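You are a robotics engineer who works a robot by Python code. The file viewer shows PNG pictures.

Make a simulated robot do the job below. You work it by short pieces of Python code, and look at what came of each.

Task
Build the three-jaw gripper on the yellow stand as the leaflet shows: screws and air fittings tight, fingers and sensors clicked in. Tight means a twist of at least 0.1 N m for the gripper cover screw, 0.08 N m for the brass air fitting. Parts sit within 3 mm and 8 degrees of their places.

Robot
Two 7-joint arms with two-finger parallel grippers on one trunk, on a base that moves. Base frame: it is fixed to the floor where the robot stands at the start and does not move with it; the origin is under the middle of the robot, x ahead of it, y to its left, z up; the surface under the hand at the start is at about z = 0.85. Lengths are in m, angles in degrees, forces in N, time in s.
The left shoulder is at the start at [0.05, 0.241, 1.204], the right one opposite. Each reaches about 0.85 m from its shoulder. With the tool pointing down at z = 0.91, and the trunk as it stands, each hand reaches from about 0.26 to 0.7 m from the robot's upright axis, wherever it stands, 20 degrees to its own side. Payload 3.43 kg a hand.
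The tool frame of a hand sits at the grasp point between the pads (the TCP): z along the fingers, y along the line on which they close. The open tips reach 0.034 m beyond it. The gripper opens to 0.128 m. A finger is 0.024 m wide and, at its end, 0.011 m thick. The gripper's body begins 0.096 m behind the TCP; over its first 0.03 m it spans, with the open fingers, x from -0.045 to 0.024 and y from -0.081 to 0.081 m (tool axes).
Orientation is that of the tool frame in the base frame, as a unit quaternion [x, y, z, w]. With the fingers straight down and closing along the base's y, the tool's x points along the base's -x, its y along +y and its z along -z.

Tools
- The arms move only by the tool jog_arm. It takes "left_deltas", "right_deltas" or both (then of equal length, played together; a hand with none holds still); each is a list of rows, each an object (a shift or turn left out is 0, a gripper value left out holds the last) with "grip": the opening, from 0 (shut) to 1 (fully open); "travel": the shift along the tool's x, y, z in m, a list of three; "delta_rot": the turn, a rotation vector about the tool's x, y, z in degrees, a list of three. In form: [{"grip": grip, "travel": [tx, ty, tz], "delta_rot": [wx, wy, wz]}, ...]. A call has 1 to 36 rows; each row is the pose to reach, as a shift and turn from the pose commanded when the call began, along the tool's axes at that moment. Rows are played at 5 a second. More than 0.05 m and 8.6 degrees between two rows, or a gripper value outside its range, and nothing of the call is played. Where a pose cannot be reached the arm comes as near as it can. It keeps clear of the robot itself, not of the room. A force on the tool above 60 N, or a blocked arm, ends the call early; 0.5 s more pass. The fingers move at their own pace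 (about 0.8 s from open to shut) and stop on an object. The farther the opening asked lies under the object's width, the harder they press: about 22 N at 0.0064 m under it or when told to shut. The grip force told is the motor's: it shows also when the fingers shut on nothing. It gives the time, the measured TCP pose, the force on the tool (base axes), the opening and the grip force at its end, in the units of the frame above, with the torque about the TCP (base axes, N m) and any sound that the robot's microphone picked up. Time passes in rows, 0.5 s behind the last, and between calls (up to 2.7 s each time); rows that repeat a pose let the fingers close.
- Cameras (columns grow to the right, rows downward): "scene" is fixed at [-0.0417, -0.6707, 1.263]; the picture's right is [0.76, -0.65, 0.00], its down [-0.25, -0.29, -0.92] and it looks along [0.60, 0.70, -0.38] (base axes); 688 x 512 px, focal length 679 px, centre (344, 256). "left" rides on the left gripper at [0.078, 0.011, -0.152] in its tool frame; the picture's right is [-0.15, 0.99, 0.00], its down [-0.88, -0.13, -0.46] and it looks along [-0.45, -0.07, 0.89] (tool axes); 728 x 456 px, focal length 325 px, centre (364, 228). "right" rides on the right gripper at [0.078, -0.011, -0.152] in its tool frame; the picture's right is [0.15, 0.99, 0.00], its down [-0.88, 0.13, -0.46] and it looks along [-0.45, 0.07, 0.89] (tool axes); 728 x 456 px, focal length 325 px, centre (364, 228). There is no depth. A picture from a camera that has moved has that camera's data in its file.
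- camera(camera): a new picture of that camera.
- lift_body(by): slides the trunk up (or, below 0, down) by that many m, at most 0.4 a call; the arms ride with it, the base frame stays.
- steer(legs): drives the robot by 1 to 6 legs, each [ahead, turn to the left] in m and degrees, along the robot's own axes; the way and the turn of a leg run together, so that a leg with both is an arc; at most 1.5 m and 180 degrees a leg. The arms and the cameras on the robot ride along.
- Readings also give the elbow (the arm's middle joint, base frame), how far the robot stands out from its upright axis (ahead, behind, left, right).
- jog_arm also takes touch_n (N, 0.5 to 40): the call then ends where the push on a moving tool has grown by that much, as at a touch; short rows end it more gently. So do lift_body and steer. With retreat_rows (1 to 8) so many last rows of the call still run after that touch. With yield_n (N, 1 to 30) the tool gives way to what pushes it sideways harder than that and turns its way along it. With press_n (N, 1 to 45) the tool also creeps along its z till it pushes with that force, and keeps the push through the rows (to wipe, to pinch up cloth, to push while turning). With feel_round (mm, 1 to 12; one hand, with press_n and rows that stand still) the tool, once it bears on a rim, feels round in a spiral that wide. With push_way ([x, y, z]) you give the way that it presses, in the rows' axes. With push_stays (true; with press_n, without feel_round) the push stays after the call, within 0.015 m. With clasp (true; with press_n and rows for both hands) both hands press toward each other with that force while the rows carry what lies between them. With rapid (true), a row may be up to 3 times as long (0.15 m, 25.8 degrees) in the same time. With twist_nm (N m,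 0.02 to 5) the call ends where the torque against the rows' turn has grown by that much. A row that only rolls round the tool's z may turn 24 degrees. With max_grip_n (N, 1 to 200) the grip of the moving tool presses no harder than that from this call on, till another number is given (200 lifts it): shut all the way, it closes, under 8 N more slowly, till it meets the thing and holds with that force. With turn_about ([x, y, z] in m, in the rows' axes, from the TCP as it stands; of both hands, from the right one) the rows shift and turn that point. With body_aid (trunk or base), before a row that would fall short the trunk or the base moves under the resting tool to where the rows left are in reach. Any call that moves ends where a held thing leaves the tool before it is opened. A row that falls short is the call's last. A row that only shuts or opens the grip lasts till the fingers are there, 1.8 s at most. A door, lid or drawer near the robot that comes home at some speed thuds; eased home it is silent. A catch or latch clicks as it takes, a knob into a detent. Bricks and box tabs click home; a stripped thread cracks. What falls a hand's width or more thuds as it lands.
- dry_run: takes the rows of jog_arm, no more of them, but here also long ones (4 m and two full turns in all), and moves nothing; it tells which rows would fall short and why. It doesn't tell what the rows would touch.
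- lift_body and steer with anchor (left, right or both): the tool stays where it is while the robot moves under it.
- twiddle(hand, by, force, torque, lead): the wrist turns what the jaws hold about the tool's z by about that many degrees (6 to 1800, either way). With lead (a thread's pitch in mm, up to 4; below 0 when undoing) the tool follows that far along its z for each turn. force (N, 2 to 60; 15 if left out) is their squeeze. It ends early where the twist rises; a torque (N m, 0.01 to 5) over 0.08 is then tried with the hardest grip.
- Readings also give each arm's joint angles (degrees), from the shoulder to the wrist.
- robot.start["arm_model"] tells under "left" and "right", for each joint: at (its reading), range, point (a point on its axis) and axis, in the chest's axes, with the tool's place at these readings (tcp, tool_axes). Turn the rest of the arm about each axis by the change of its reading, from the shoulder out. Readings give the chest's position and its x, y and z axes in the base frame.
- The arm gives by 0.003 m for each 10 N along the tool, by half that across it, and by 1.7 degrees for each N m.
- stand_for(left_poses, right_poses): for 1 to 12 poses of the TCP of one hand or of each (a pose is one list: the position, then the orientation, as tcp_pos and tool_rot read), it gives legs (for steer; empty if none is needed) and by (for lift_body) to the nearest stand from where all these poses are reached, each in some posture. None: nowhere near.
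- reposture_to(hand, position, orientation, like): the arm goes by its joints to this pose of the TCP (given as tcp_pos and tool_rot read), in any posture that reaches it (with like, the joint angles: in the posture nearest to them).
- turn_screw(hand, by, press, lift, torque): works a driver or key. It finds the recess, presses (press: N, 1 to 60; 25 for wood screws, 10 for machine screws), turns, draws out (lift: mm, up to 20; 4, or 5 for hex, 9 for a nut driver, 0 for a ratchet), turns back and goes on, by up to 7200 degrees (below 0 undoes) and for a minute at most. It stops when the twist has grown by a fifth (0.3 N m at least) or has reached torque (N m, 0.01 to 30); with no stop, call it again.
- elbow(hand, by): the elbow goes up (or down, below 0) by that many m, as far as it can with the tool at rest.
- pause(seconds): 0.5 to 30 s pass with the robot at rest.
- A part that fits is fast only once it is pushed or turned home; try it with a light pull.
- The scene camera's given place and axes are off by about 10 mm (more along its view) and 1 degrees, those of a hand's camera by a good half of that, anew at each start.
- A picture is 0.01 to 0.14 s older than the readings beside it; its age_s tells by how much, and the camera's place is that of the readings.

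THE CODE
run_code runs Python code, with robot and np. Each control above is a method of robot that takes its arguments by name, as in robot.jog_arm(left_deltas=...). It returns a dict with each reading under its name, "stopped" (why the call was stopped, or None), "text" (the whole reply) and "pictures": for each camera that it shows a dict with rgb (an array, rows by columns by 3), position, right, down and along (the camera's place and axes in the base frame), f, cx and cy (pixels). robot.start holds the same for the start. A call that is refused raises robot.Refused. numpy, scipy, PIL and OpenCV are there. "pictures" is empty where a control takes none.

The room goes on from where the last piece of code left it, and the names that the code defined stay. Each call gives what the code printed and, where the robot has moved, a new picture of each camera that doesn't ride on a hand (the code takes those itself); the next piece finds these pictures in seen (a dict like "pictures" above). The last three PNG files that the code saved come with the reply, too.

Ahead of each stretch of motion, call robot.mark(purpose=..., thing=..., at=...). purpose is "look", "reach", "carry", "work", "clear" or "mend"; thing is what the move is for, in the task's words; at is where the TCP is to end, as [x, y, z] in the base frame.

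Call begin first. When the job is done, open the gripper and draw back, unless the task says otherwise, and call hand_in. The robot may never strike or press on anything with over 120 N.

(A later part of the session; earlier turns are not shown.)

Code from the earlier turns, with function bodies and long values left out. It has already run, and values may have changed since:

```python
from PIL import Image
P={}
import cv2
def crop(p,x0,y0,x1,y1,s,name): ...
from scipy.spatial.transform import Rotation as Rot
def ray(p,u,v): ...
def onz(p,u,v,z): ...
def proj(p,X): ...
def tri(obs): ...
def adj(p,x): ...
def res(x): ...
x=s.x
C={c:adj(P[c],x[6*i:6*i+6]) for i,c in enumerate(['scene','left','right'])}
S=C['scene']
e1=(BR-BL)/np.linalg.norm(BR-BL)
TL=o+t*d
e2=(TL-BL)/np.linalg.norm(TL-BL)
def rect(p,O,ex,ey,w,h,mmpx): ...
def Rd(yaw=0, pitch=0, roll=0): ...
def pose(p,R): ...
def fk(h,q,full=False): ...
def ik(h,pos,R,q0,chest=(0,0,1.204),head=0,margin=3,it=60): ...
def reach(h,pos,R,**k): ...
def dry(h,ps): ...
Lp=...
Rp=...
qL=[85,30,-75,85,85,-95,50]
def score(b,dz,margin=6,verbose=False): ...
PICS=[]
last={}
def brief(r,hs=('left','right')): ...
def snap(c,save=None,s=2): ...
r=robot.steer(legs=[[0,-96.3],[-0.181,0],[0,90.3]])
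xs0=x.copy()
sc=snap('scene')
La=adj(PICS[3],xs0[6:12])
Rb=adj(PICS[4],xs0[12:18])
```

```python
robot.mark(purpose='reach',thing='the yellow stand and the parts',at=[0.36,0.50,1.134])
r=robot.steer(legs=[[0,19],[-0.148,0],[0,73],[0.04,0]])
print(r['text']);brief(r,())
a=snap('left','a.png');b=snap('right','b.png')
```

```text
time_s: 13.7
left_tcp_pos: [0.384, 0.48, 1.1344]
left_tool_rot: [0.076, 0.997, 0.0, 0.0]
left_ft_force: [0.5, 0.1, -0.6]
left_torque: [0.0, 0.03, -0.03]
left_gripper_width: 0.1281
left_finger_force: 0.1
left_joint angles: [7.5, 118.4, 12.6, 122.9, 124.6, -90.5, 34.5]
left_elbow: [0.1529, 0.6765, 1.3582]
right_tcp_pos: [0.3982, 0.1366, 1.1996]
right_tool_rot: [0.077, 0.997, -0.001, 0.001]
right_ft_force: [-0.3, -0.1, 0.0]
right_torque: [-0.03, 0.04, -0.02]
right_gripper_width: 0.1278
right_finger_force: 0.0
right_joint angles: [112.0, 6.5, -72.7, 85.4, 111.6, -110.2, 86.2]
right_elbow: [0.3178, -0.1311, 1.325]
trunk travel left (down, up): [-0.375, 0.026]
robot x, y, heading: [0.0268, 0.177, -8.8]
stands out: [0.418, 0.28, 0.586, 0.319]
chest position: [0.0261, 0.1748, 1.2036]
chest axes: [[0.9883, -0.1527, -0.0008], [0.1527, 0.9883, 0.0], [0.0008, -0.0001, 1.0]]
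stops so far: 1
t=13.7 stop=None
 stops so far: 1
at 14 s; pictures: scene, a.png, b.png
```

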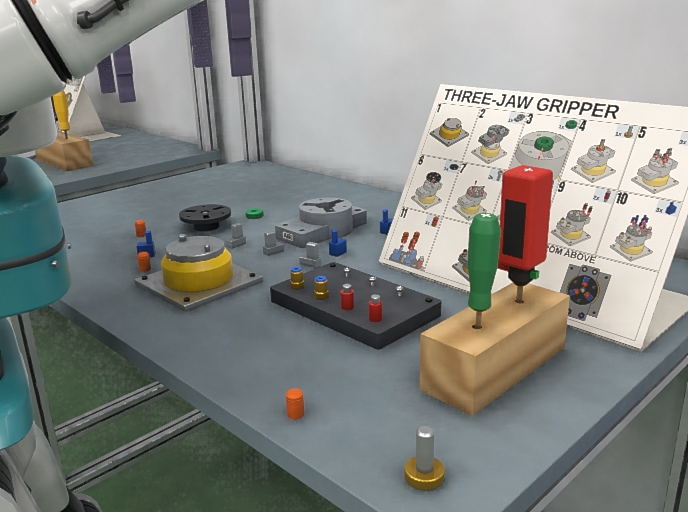

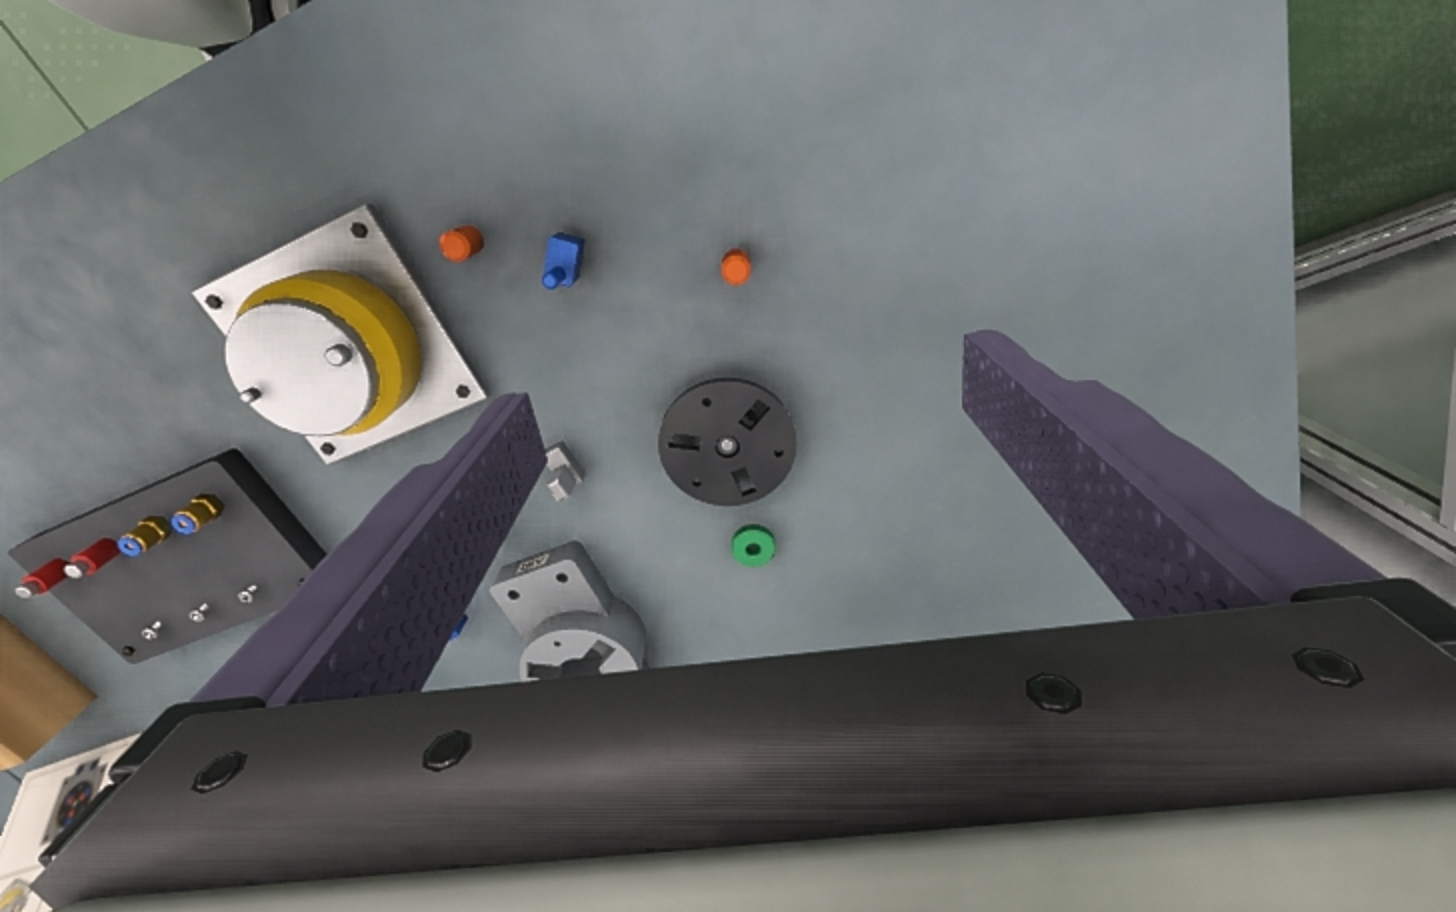

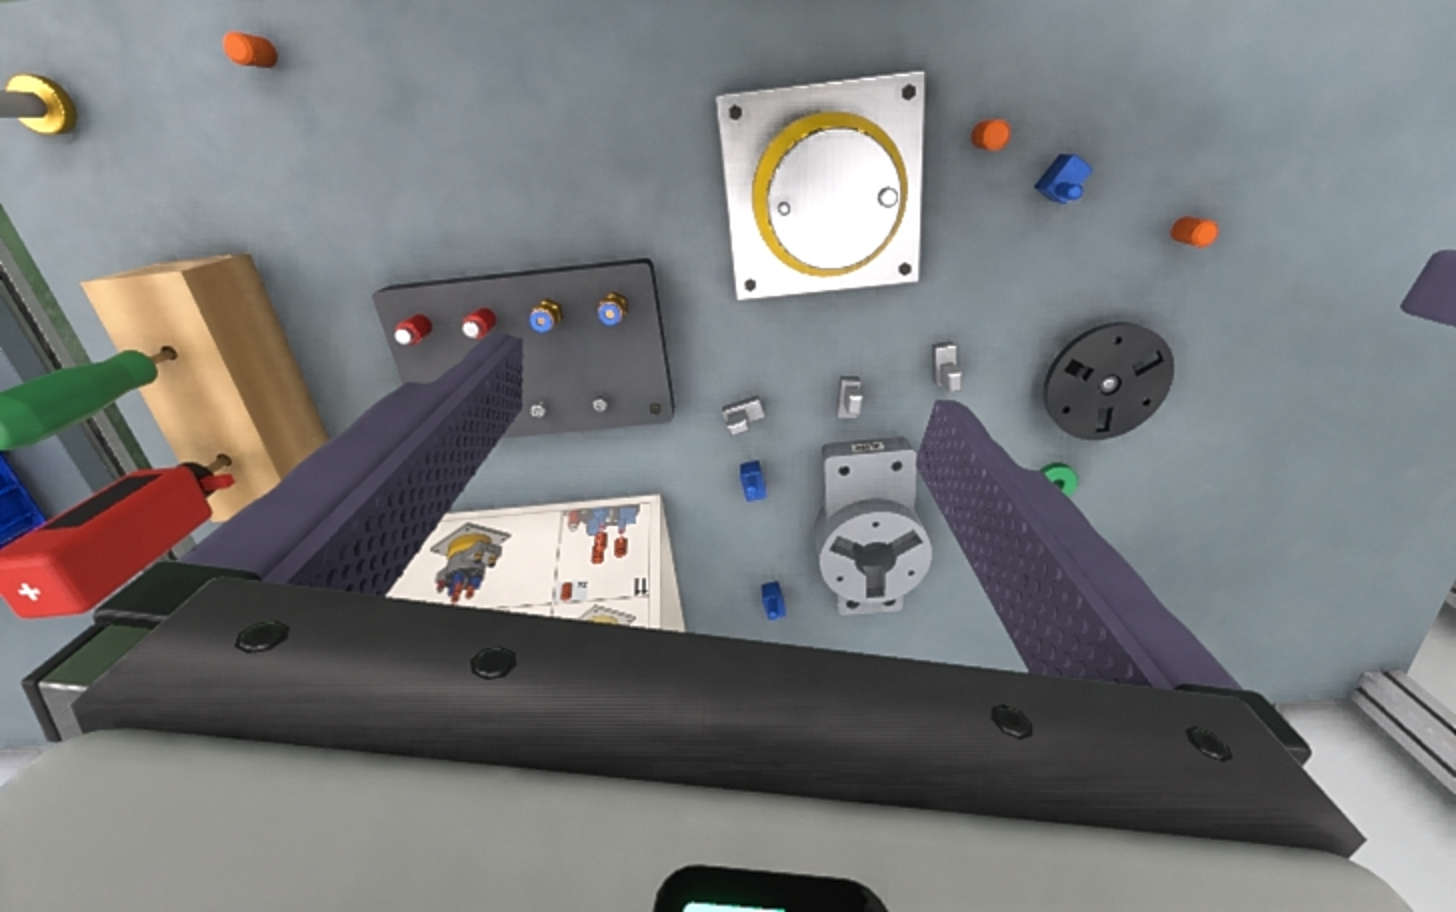

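```python
from scipy.spatial.transform import Slerp
CH=np.array([0.0264,0.1759,1.2038]);HD=-8.8
CMD={h:[np.array(last[h+'_tcp_pos']),Rd(-8.8)] for h in('left','right')}
GR={'left':1.0,'right':1.0}
NOM={}
for h in('left','right'):
    ps=[p for p in PICS if p['cam']==h]
    t=np.mean([p['rot'].inv().apply(p['position']-p['tcp']) for p in ps],0)
    Rm=Rot.from_matrix([p['rot'].inv().as_matrix()@np.stack([p['right'],p['down'],p['along']],1) for p in ps]).mean()
    NOM[h]=(np.array([0.078,0.011 if h=='left' else -0.011,-0.152]),Rm);print(h,t,Rm.as_matrix().T)
def vcam(h,pos,R,he=None):
    t,Rm=(he or NOM)[h];M=(R*Rm).as_matrix()
    return dict(position=np.array(pos)+R.apply(t),right=M[:,0],down=M[:,1],along=M[:,2],f=324.6,cx=364.,cy=228.)
def plan(h,wps,v=0.04,w=7.5,rad=0.04,grip=None,gspan=(0,1),rspan=(0,1),minrows=2):
    """wps: positions; last entry may be (pos,R). Rounded polyline, eased; returns list of (pos,R,grip)."""
    p0,R0=CMD[h];R1=R0
    if isinstance(wps[-1],tuple) and len(wps[-1])==2: R1=wps[-1][1];wps=list(wps[:-1])+[wps[-1][0]]
    Q=[p0]+[np.array(a,float) for a in wps];pl=[Q[0]]
    for i in range(1,len(Q)-1):
        a=Q[i-1]-Q[i];b=Q[i+1]-Q[i];la,lb=np.linalg.norm(a),np.linalg.norm(b)
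        if la<1e-6 or lb<1e-6: continue
        A=Q[i]+a/la*min(rad,la/2);B=Q[i]+b/lb*min(rad,lb/2)
        for t in np.linspace(0,1,12): pl.append((1-t)**2*A+2*t*(1-t)*Q[i]+t*t*B)
    pl.append(Q[-1]);pl=np.array(pl);s=np.r_[0,np.cumsum(np.linalg.norm(np.diff(pl,axis=0),axis=1)+1e-9)]
    rv=(R1*R0.inv()).as_rotvec() if not hasattr(R1,'_rv') else R1._rv
    if PLAN_RV[0] is not None: rv=PLAN_RV[0];PLAN_RV[0]=None
    ang=np.degrees(np.linalg.norm(rv))
    n=int(max(minrows,np.ceil(1.25*s[-1]/v),np.ceil(1.25*ang/w/(rspan[1]-rspan[0]))))
    def ease(t,a=0.2):
        vm=1/(1-a)
        return np.where(t<a,vm*t*t/(2*a),np.where(t>1-a,1-vm*(1-t)**2/(2*a),vm*(t-a/2)))
    out=[];g0=GR[h]
    for i in range(1,n+1):
        e=float(ease(np.array(i/n)));p=np.array([np.interp(e*s[-1],s,pl[:,k]) for k in range(3)])
        er=float(np.clip((e-rspan[0])/(rspan[1]-rspan[0]),0,1))
        g=None if grip is None else (grip if i/n>gspan[0] else None)
        out.append((p,Rot.from_rotvec(rv*er)*R0,g))
    return out
PLAN_RV=[None]
def torows(h,path):
    p0,R0=CMD[h];rows=[]
    for p,R,g in path:
        d={'travel':[float(a) for a in R0.inv().apply(p-p0)],'delta_rot':[float(a) for a in np.degrees((R0.inv()*R).as_rotvec())]}
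        if g is not None:d['grip']=float(np.clip(g,0,1))
        rows.append(d)
    return rows
LOG=[]
def play(paths,dry=False,quiet=False,**kw):
    n=max(len(p) for p in paths.values())
    paths={h:list(p)+[p[-1]]*(n-len(p)) for h,p in paths.items()}
    if dry:
        r=robot.dry_run(**{h+'_deltas':torows(h,p[:36]) for h,p in paths.items()});print(n,'rows:',r['text']);return r
    for i in range(0,n,36):
        r=robot.jog_arm(**{h+'_deltas':torows(h,p[i:i+36]) for h,p in paths.items()},**kw)
        for h,p in paths.items():
            seg=p[i:i+36]
            for a in seg:
                if a[2] is not None:GR[h]=a[2]
            if r['stopped'] or kw.get('press_n') or kw.get('yield_n'):
                CMD[h]=[np.array(r[h+'_tcp_pos']),Rot.from_quat(r[h+'_tool_rot']) if (kw.get('yield_n') or kw.get('twist_nm')) else (seg[-1][1] if (seg[-1][1]*CMD[h][1].inv()).magnitude()<1e-4 or not r['stopped'] else Rot.from_quat(r[h+'_tool_rot']))]
            else: CMD[h]=[seg[-1][0].copy(),seg[-1][1]]
        if r['stopped']:break
    if not quiet: brief(r,tuple(paths))
    else: last.update({k:v for k,v in r.items() if k not in('pictures','text')})
    for h in paths:
        e=np.array(r[h+'_tcp_pos'])-CMD[h][0];er=np.degrees((Rot.from_quat(r[h+'_tool_rot'])*CMD[h][1].inv()).as_rotvec())
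        LOG.append((h,CMD[h][0].copy(),e,er))
        if not quiet:print('  err mm',np.round(e*1000,1),'deg',np.round(er,2))
    return r
def chk(h,path):
    q=np.array(last[h+'_joint angles']);worst=0;qs=[]
    for p,R,g in path:
        q,e=ik(h,p,R,q,chest=CH,head=HD);worst=max(worst,e);qs.append(q)
    qs=np.array(qs);print('ik worst mm',round(worst*1000,1),'min',np.round(qs.min(0)),'max',np.round(qs.max(0)),'end',np.round(q))
leaf=rect(S,TL,e1,-e2,0.4213,0.301,0.5)
def preview(pos,R,w,name):
    c=vcam('right',pos,R);cs=np.array([TL,TL+e1*0.4213,TL+e1*0.4213-e2*0.301,TL-e2*0.301])
    H=cv2.getPerspectiveTransform(np.float32([[0,0],[leaf.shape[1],0],[leaf.shape[1],leaf.shape[0]],[0,leaf.shape[0]]]),np.float32(proj(c,cs)))
    im=cv2.warpPerspective(leaf,H,(728,456))
    for sg in(-1,1):
        B=np.array([[xx,sg*(w/2+yy),zz] for xx in(-.012,.012) for yy in(0,.013) for zz in(.034,-.096)])
        cv2.fillConvexPoly(im,cv2.convexHull(np.int32(proj(c,pos+R.apply(B)))),(90,70,120))
    cv2.fillPoly(im,[np.int32([[100,289],[620,348],[728,456],[0,456]])],(40,40,40))
    Image.fromarray(im).save(name)
    nl=np.cross(e1,e2);print('tip clearance',((pos+R.apply([0,0,0.034]))-TL)@nl,'cam',c['position'])
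preview(np.array([0.675,-0.085,1.12]),Rd(6,50),0.0,'a.png')
preview(np.array([0.675,-0.085,1.12]),Rd(6,50),0.128,'b.png')
preview(np.array([0.70,-0.10,1.14]),Rd(6,52),0.0,'c.png')
```

```text
left [ 0.0783  0.0113 -0.152 ] [[-0.146   0.9893  0.001 ]
 [-0.8804 -0.1295 -0.4562]
 [-0.4512 -0.0675  0.8899]]
right [ 0.0765 -0.012  -0.152 ] [[ 0.1446  0.9895 -0.0016]
 [-0.8804  0.1279 -0.4566]
 [-0.4516  0.0674  0.8897]]
tip clearance 0.0613706507447965 cam [ 0.5105 -0.1134  1.158 ]
tip clearance 0.0613706507447965 cam [ 0.5105 -0.1134  1.158 ]
tip clearance 0.05084445360349345 cam [ 0.5343 -0.1285  1.1721]
at 14 s; pictures: a.png, b.png, c.png
```

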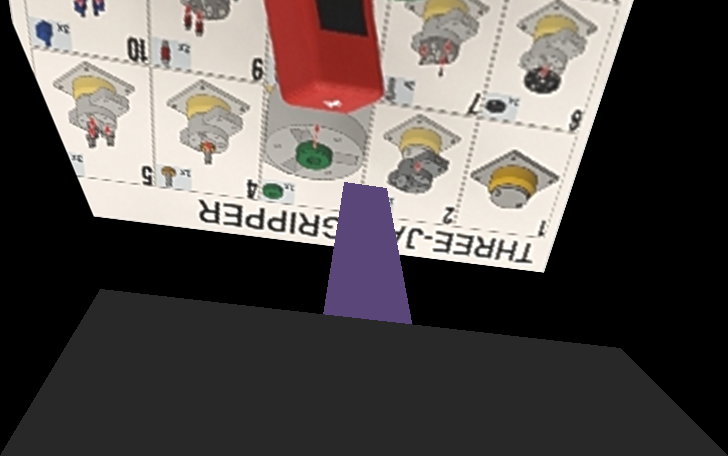

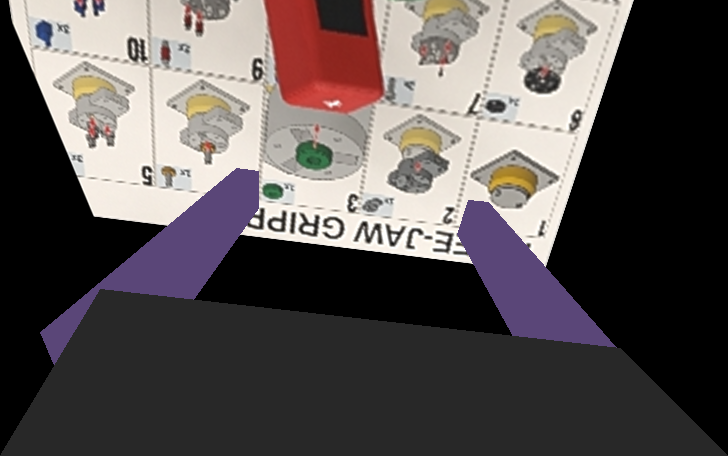

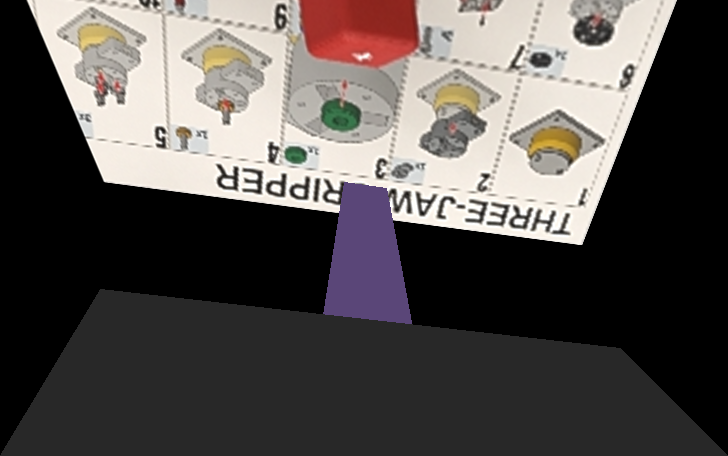

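```python
tgt=np.array([0.685,-0.105,1.115]);Rt=Rd(6,43)
preview(tgt,Rt,0.035,'a.png')
pa=plan('right',[(tgt,Rt)],grip=0.035/0.128)
chk('right',pa);r=play({'right':pa},dry=True)
if 'short' not in r['text']:
    robot.mark(purpose='look',thing='leaflet',at=list(tgt))
    r=play({'right':pa})
    b=snap('right','a.png')
    Image.fromarray(rect(b,TL,e1,-e2,0.4213,0.23,0.22)).save('b.png')
```

```text
tip clearance 0.05305697138230241 cam [ 0.5263 -0.1327  1.173 ]
ik worst mm 0.0 min [  93.    8.  -80.   79.   69. -110.   31.] max [112.  36. -73.  90. 111. -65.  85.] end [ 93.  36. -80.  79.  69. -65.  31.]
13 rows: every row is in reach
t=16.7 stop=None
 right: p=[0.6824, -0.1043, 1.1166] q=[-0.047, 0.93, 0.018, 0.365] F=[-0.2, 0.3, 0.0] T=[-0.05, 0.01, -0.02] w=0.0349 g=0.1 j=[97.0, 35.8, -85.1, 79.3, 71.9, -62.7, 33.0]
 right joints allow a turn about the tool's z of: [140.0, -200.0] | stops so far: 1
  err mm [-2.6  0.7  1.6] deg [-0.06  0.14 -0.23]
at 17 s; pictures: scene, a.png, b.png
```

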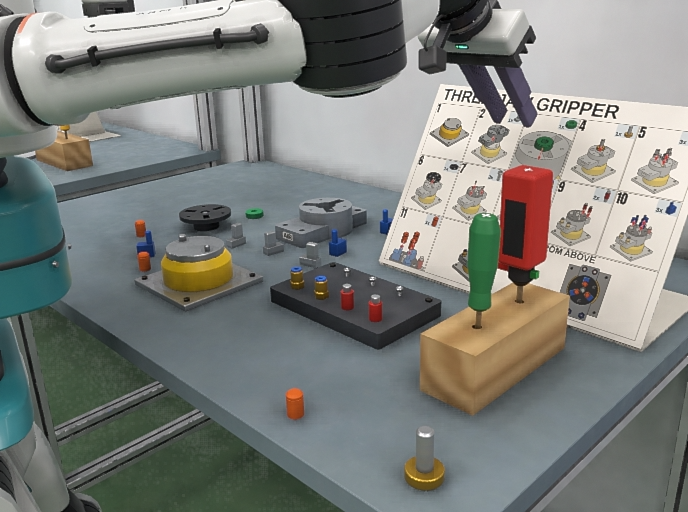

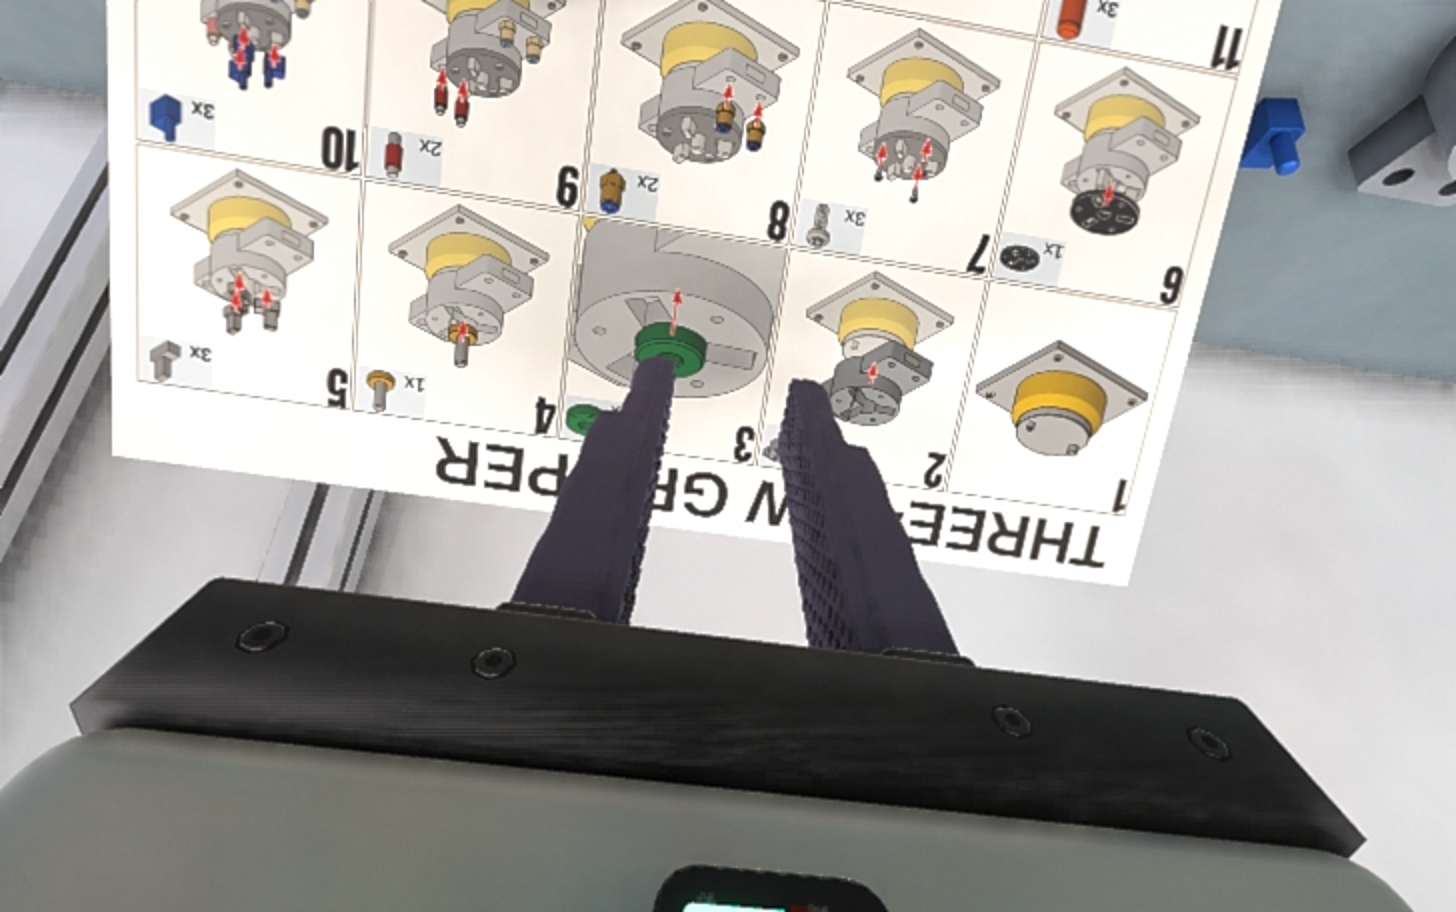

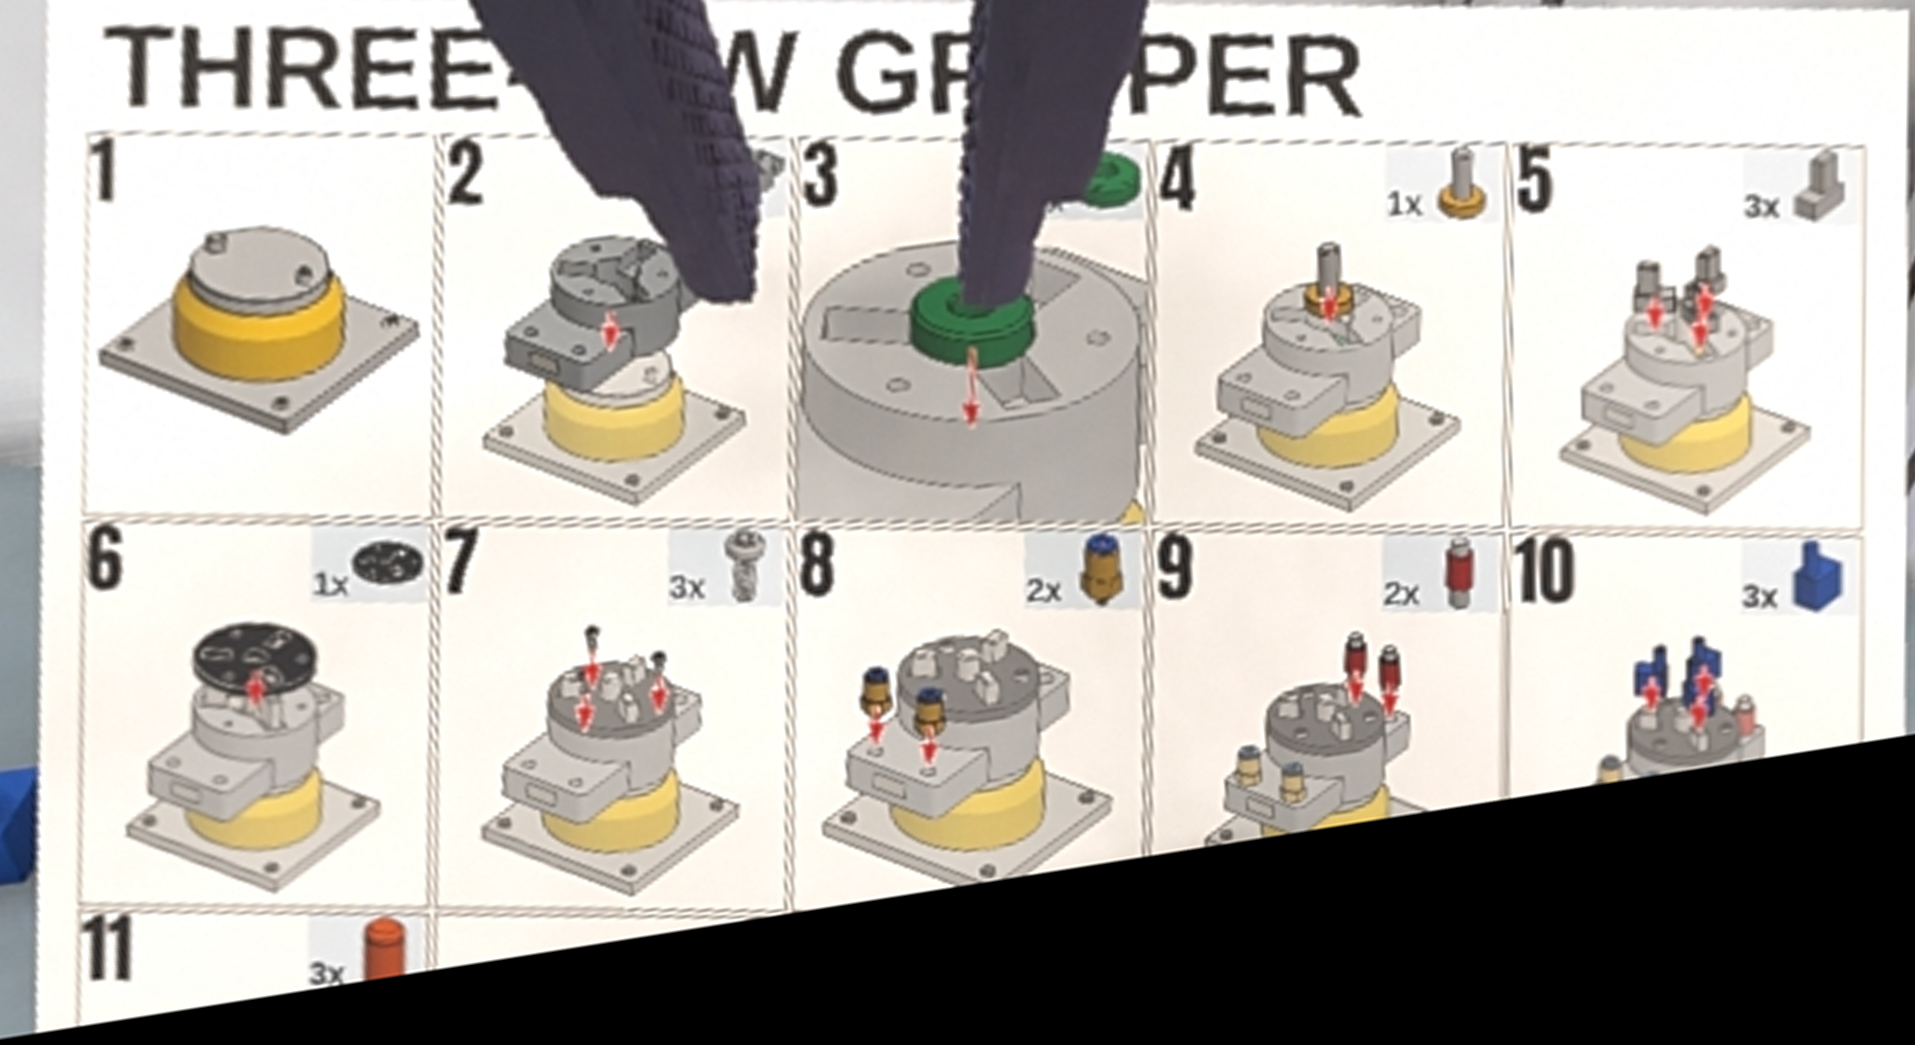

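```python
LF=b
def panel(x0,y0,w,h,mm=0.07): return rect(LF,TL+e1*x0*0.00022-e2*y0*0.00022,e1,-e2,w*0.00022,h*0.00022,mm)
Image.fromarray(np.hstack([panel(150,200,220,200,0.06),panel(490,210,260,200,0.06)])).save('a.png')
Image.fromarray(np.hstack([panel(1570,225,230,200,0.06),panel(1730,130,140,200,0.06),panel(1600,620,180,200,0.06)])).save('b.png')
Image.fromarray(np.hstack([panel(830,600,270,220,0.06),panel(1200,215,240,220,0.06)])).save('c.png')
```

```text
at 17 s; pictures: a.png, c.png
```

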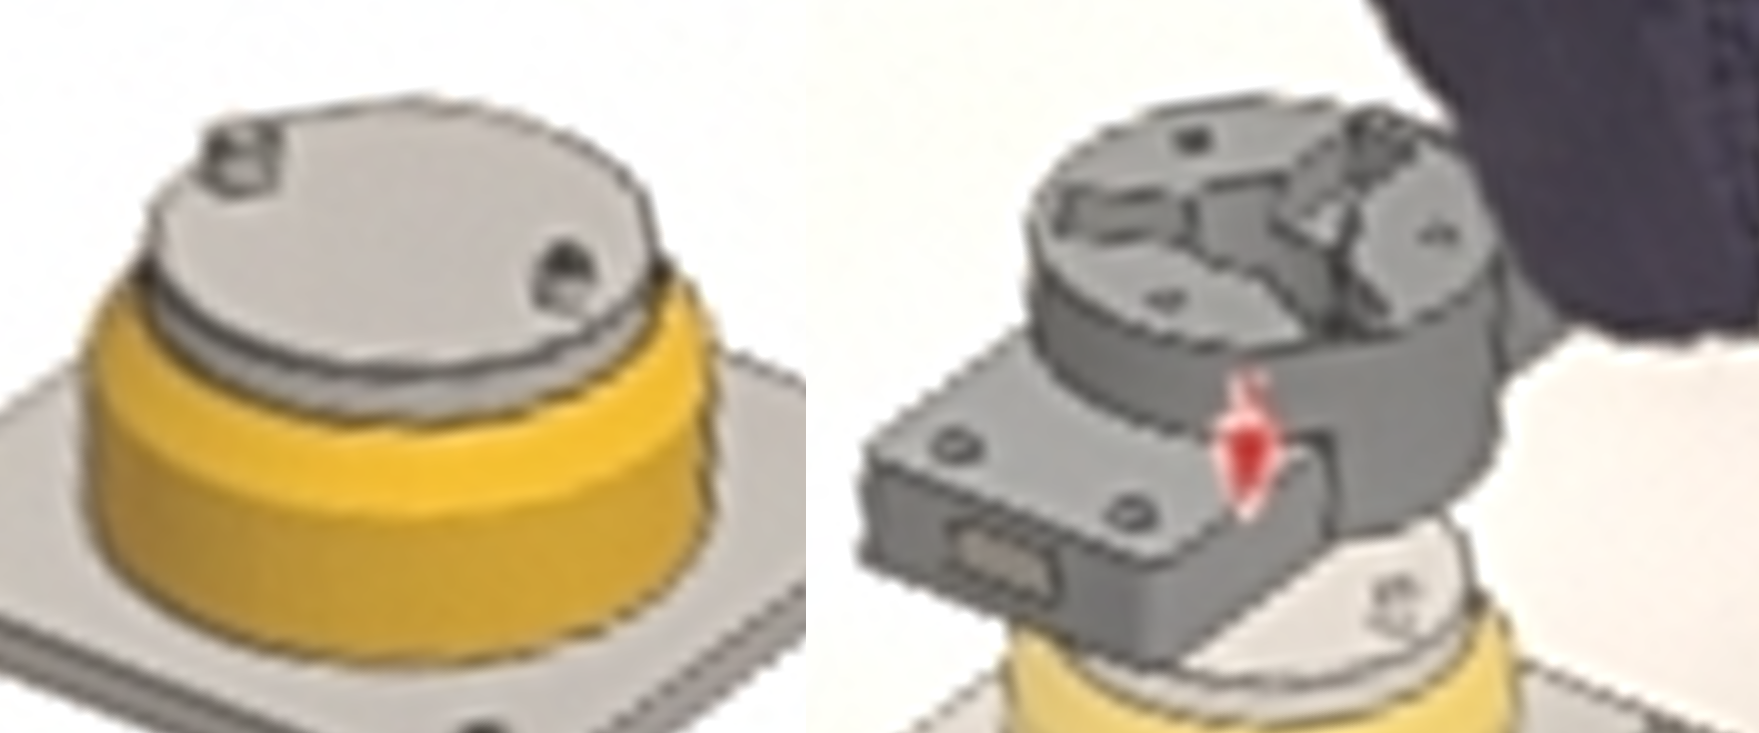

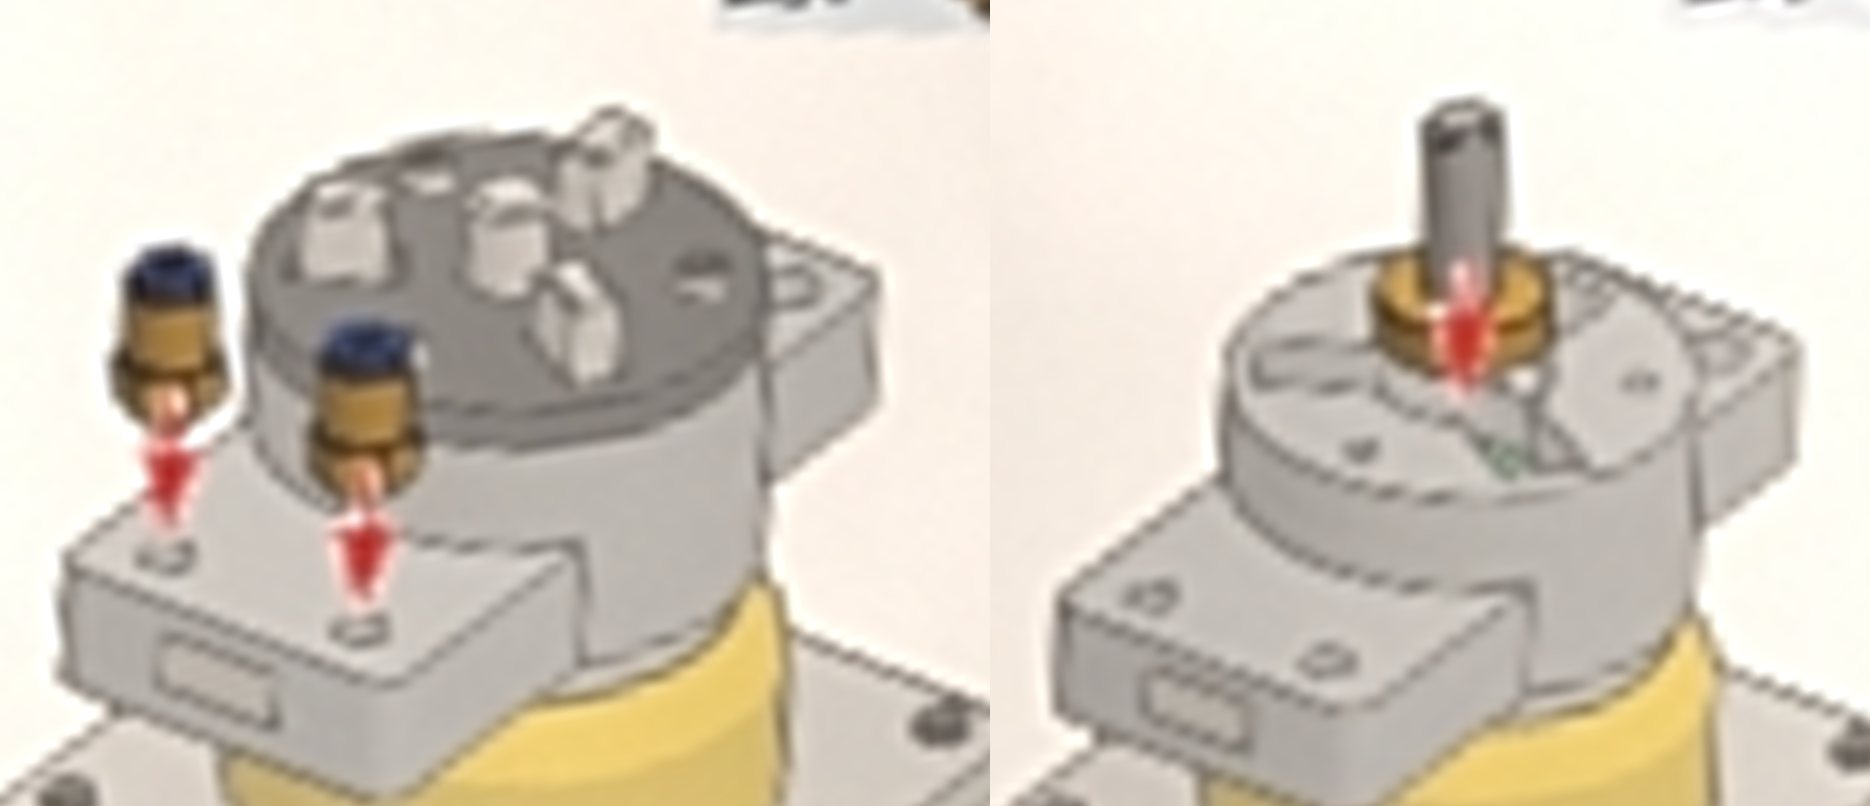

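```python
A=[panel(1590,230,200,170,0.055),panel(1770,130,100,170,0.055),panel(1610,620,150,170,0.055)]
h=min(a.shape[0] for a in A)
Image.fromarray(np.hstack([a[:h] for a in A])).save('b.png')
p=PICS[7] if PICS[7]['cam']=='right' else PICS[6]
print([(q['id'],q['cam']) for q in PICS])
crop(p,340,150,600,320,6,'a.png')
```

```text
[(0, 'scene'), (1, 'left'), (2, 'right'), (3, 'left'), (4, 'right'), (5, 'scene'), (6, 'left'), (7, 'right'), (8, 'right')]
at 17 s; pictures: b.png, a.png
```

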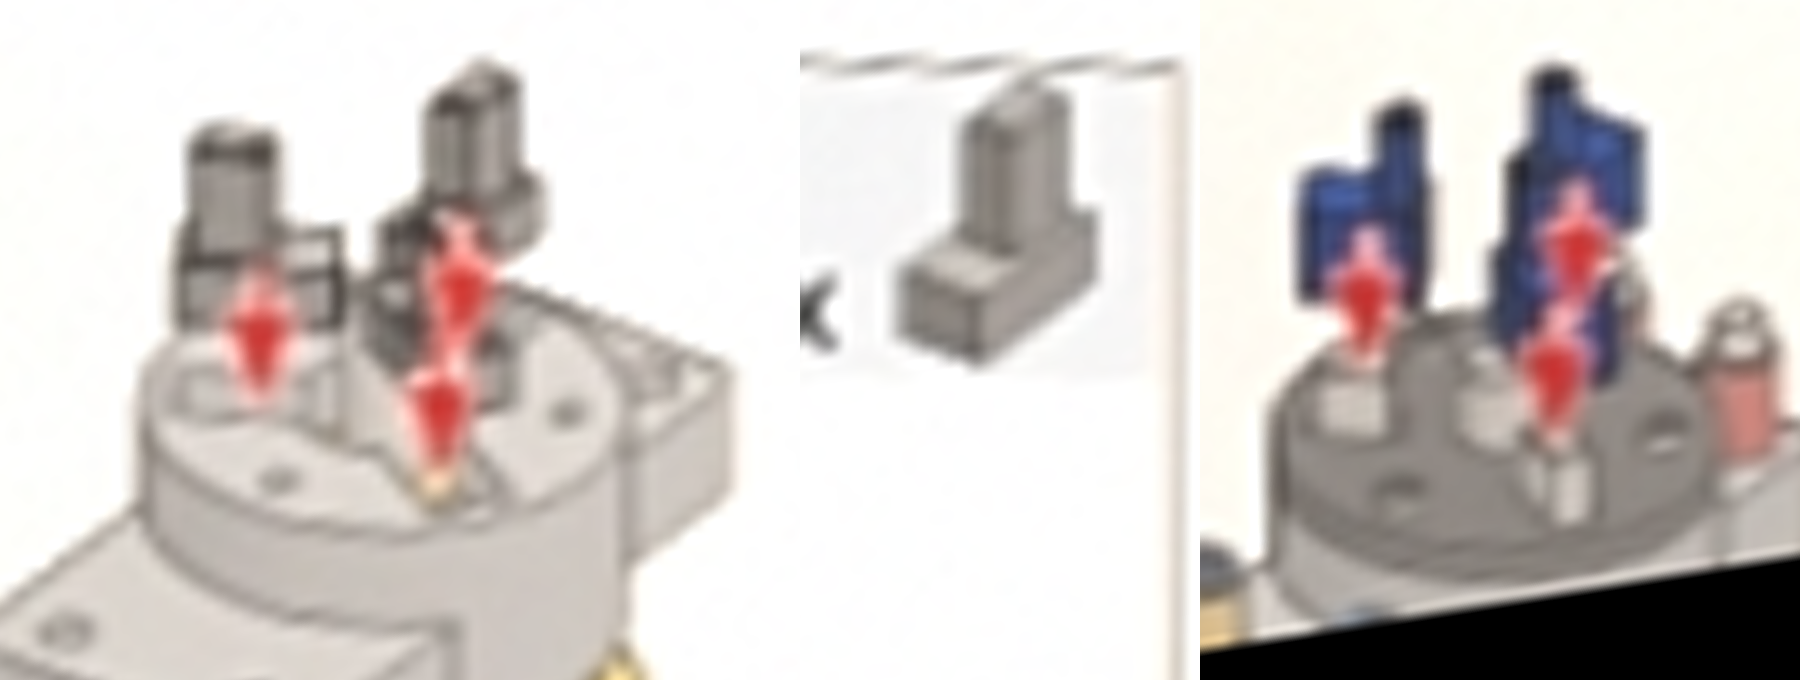

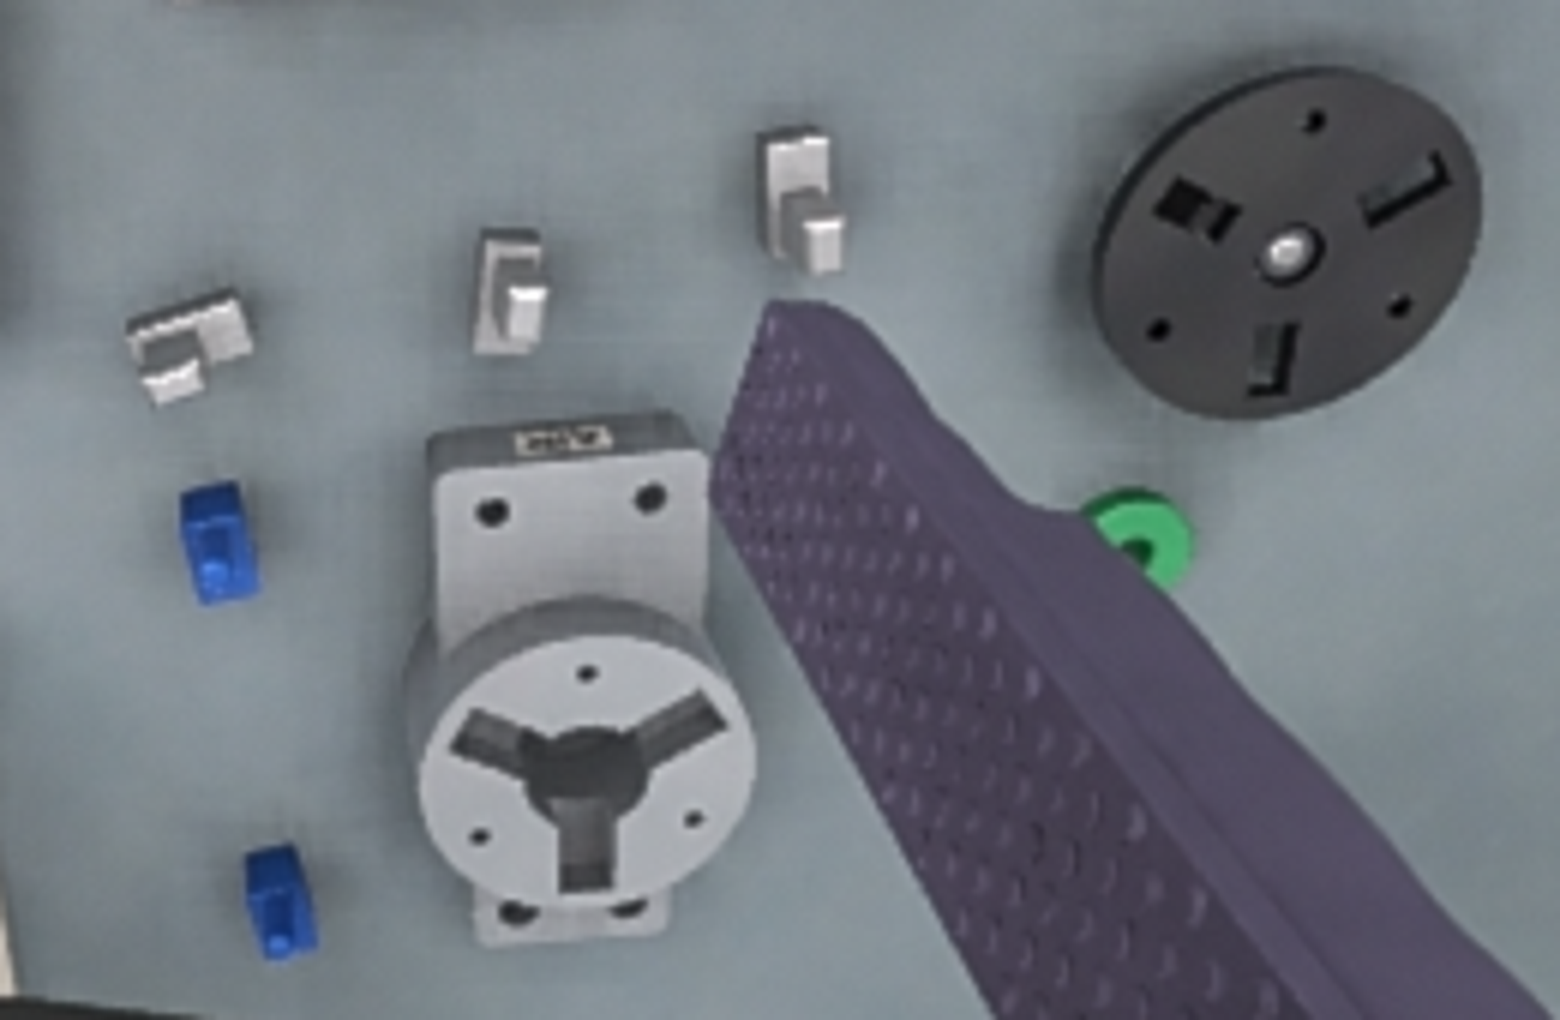

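```python
from scipy import ndimage as ndi
def chan(rgb,kind):
    f=rgb.astype('f4')
    if kind=='dark':return -f.mean(2)
    if kind=='gray':return f.mean(2)
    s=f.sum(2)+30
    if kind=='orange':return (f[...,0]-f[...,2])/s*300
    if kind=='green':return (f[...,1]-f[...,0])/s*300
    if kind=='blue':return (f[...,2]-f[...,0])/s*300
def blob(p,uv,rad,kind,search=4):
    U=6;R=int(rad*1.8+search+2);u0,v0=int(uv[0])-R,int(uv[1])-R
    H,W=p['rgb'].shape[:2]
    if u0<0 or v0<0 or u0+2*R+1>W or v0+2*R+1>H:return None
    c=cv2.resize(chan(p['rgb'][v0:v0+2*R+1,u0:u0+2*R+1],kind),None,fx=U,fy=U,interpolation=cv2.INTER_CUBIC)
    yy,xx=(np.mgrid[:c.shape[0],:c.shape[1]]+.5)/U;xx+=u0;yy+=v0
    g=ndi.gaussian_filter(c,rad*U*0.5)-ndi.gaussian_filter(c,rad*U*1.2)
    g[np.hypot(xx-uv[0],yy-uv[1])>search]=-1e9
    i=np.unravel_index(np.argmax(g),g.shape);cu,cv_=xx[i],yy[i]
    for _ in range(2):
        d=np.hypot(xx-cu,yy-cv_)
        fg=np.percentile(c[d<max(rad*.7,1)],70);bg=np.median(c[(d>rad*1.3+.7)&(d<rad*1.8+1.5)])
        if fg-bg<10:return None
        lab,n=ndi.label((c>(fg+bg)/2)&(d<rad*1.6+1));cnt=np.bincount(lab[d<rad+.5],minlength=n+1);cnt[0]=0
        if cnt.max()==0:return None
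        m=ndi.binary_fill_holes(lab==cnt.argmax());cu,cv_=xx[m].mean(),yy[m].mean()
    return np.array([cu,cv_]),np.sqrt(m.sum()/np.pi)/U
def hidden(p,uv,mg=6):
    if p['cam']=='scene':return False
    c=vcam(p['cam'],np.zeros(3),Rot.identity());w=p['w']
    for sg in(-1,1):
        B=np.array([[xx,sg*(w/2+yy),zz] for xx in(-.012,.012) for yy,zz in((0,.034),(.011,.034),(0,-.09),(.018,0.01),(.026,-.06))])
        if cv2.pointPolygonTest(cv2.convexHull(np.float32(proj(c,B))),(float(uv[0]),float(uv[1])),True)>-mg:return True
    vv=(289+(uv[0]-105)*0.118) if p['cam']=='right' else (357-(uv[0]-95)*0.098)
    return uv[1]>vv-mg
def toolpose(p):
    # fuse the TCP reading with the pose that the picture's data imply
    t,Rm=NOM[p['cam']];Rc=Rot.from_matrix(np.stack([p['right'],p['down'],p['along']],1));R2=Rc*Rm.inv()
    R=Rot.concatenate([R2,p['rot']]).mean()
    return (p['tcp']+np.array(p['position'])-R.apply(t))/2,R
for h in NOM:
    s=1 if h=='left' else -1
    Rm=Rot.from_matrix([p['rot'].inv().as_matrix()@np.stack([p['right'],p['down'],p['along']],1) for p in PICS if p['cam']==h]).mean();NOM[h]=(NOM[h][0],Rm)
LM={'boltNR':([0.311,0.1452,0.859],.0042,'dark'),'boltNL':([0.2992,0.2607,0.859],.0042,'dark'),'boltFR':([0.4262,0.1569,0.859],.0042,'dark'),'boltFL':([0.4148,0.2721,0.859],.0042,'dark'),
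'or1':([0.3255,0.3193,0.862],.011,'orange'),'or2':([0.3874,0.4776,0.862],.011,'orange'),'or3':([0.2757,-0.1683,0.862],.011,'orange'),'green':([0.6011,0.4294,0.855],.014,'green'),
'airR':([0.578,0.2375,0.874],.004,'dark'),'airL':([0.5736,0.2815,0.874],.004,'dark')}
R7=adj(PICS[7],xs0[12:18])
for k,(u,v,z,rr) in {'h0':(588,673,.895,.0025),'h1':(479,836,.895,.0025),'h2':(694,819,.895,.0025),'c0':(1315,121,.877,.0025),'c1':(1158,330,.877,.0025),'c2':(1399,307,.877,.0025)}.items():
    LM[k]=(list(onz(R7,340+u/6,150+v/6,z)),rr,'dark')
LM['trL']=(list(onz(C['right'],770/2,443/2,0.872)),.004,'dark');LM['trR']=(list(onz(C['right'],547/2,434/2,0.872)),.004,'dark')
LMX={k:np.array(v[0]) for k,v in LM.items()}
HE={h:NOM[h] for h in NOM}
def camof(p):
    if p['cam']=='scene':return dict(SC,rgb=p['rgb'],cam='scene')
    pos,R=p.get('fit') or toolpose(p);c=vcam(p['cam'],pos,R,HE);c['rgb']=p['rgb'];return c
SC=dict(S)
OBS={}
def detect(p,c=None,keys=None,search=5,skip=()):
    c=c or camof(p);o={}
    for k in keys or LM:
        if k in skip:continue
        X=LMX[k];z=(X-c['position'])@c['along']
        if z<0.05:continue
        uv=proj(c,X);rad=LM[k][1]*c['f']/z
        if hidden(p,uv,rad+3):continue
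        b=blob(p,uv,rad,LM[k][2],search)
        if b is not None and 0.55<b[1]/rad<1.5:o[k]=b[0]
    OBS[p['id']]=o;return o
def sheet(ids,name):
    T=[]
    for i in ids:
        p=PICS[i];row=[]
        for k,uv in OBS[i].items():
            M=np.float32([[4,0,50-4*uv[0]+1.5],[0,4,50-4*uv[1]+1.5]]);t=cv2.warpAffine(p['rgb'],M,(100,100),flags=cv2.INTER_CUBIC)
            cv2.drawMarker(t,(50,50),(255,0,255),cv2.MARKER_CROSS,8);cv2.putText(t,f'{i}{k}',(1,11),0,.4,(255,255,0));row.append(t)
        row+=[np.zeros((100,100,3),'u1')]*(18-len(row));T.append(np.hstack(row[:18]))
    Image.fromarray(np.vstack(T)).save(name)
for i in (0,1,2,3,4,6,7):
    p=PICS[i];detect(p,S if i==0 else adj(p,xs0[6:12] if p['cam']=='left' else xs0[12:18]))
sheet([0,1,2,3,4,6,7],'a.png')
```

```text
at 17 s; pictures: a.png
```

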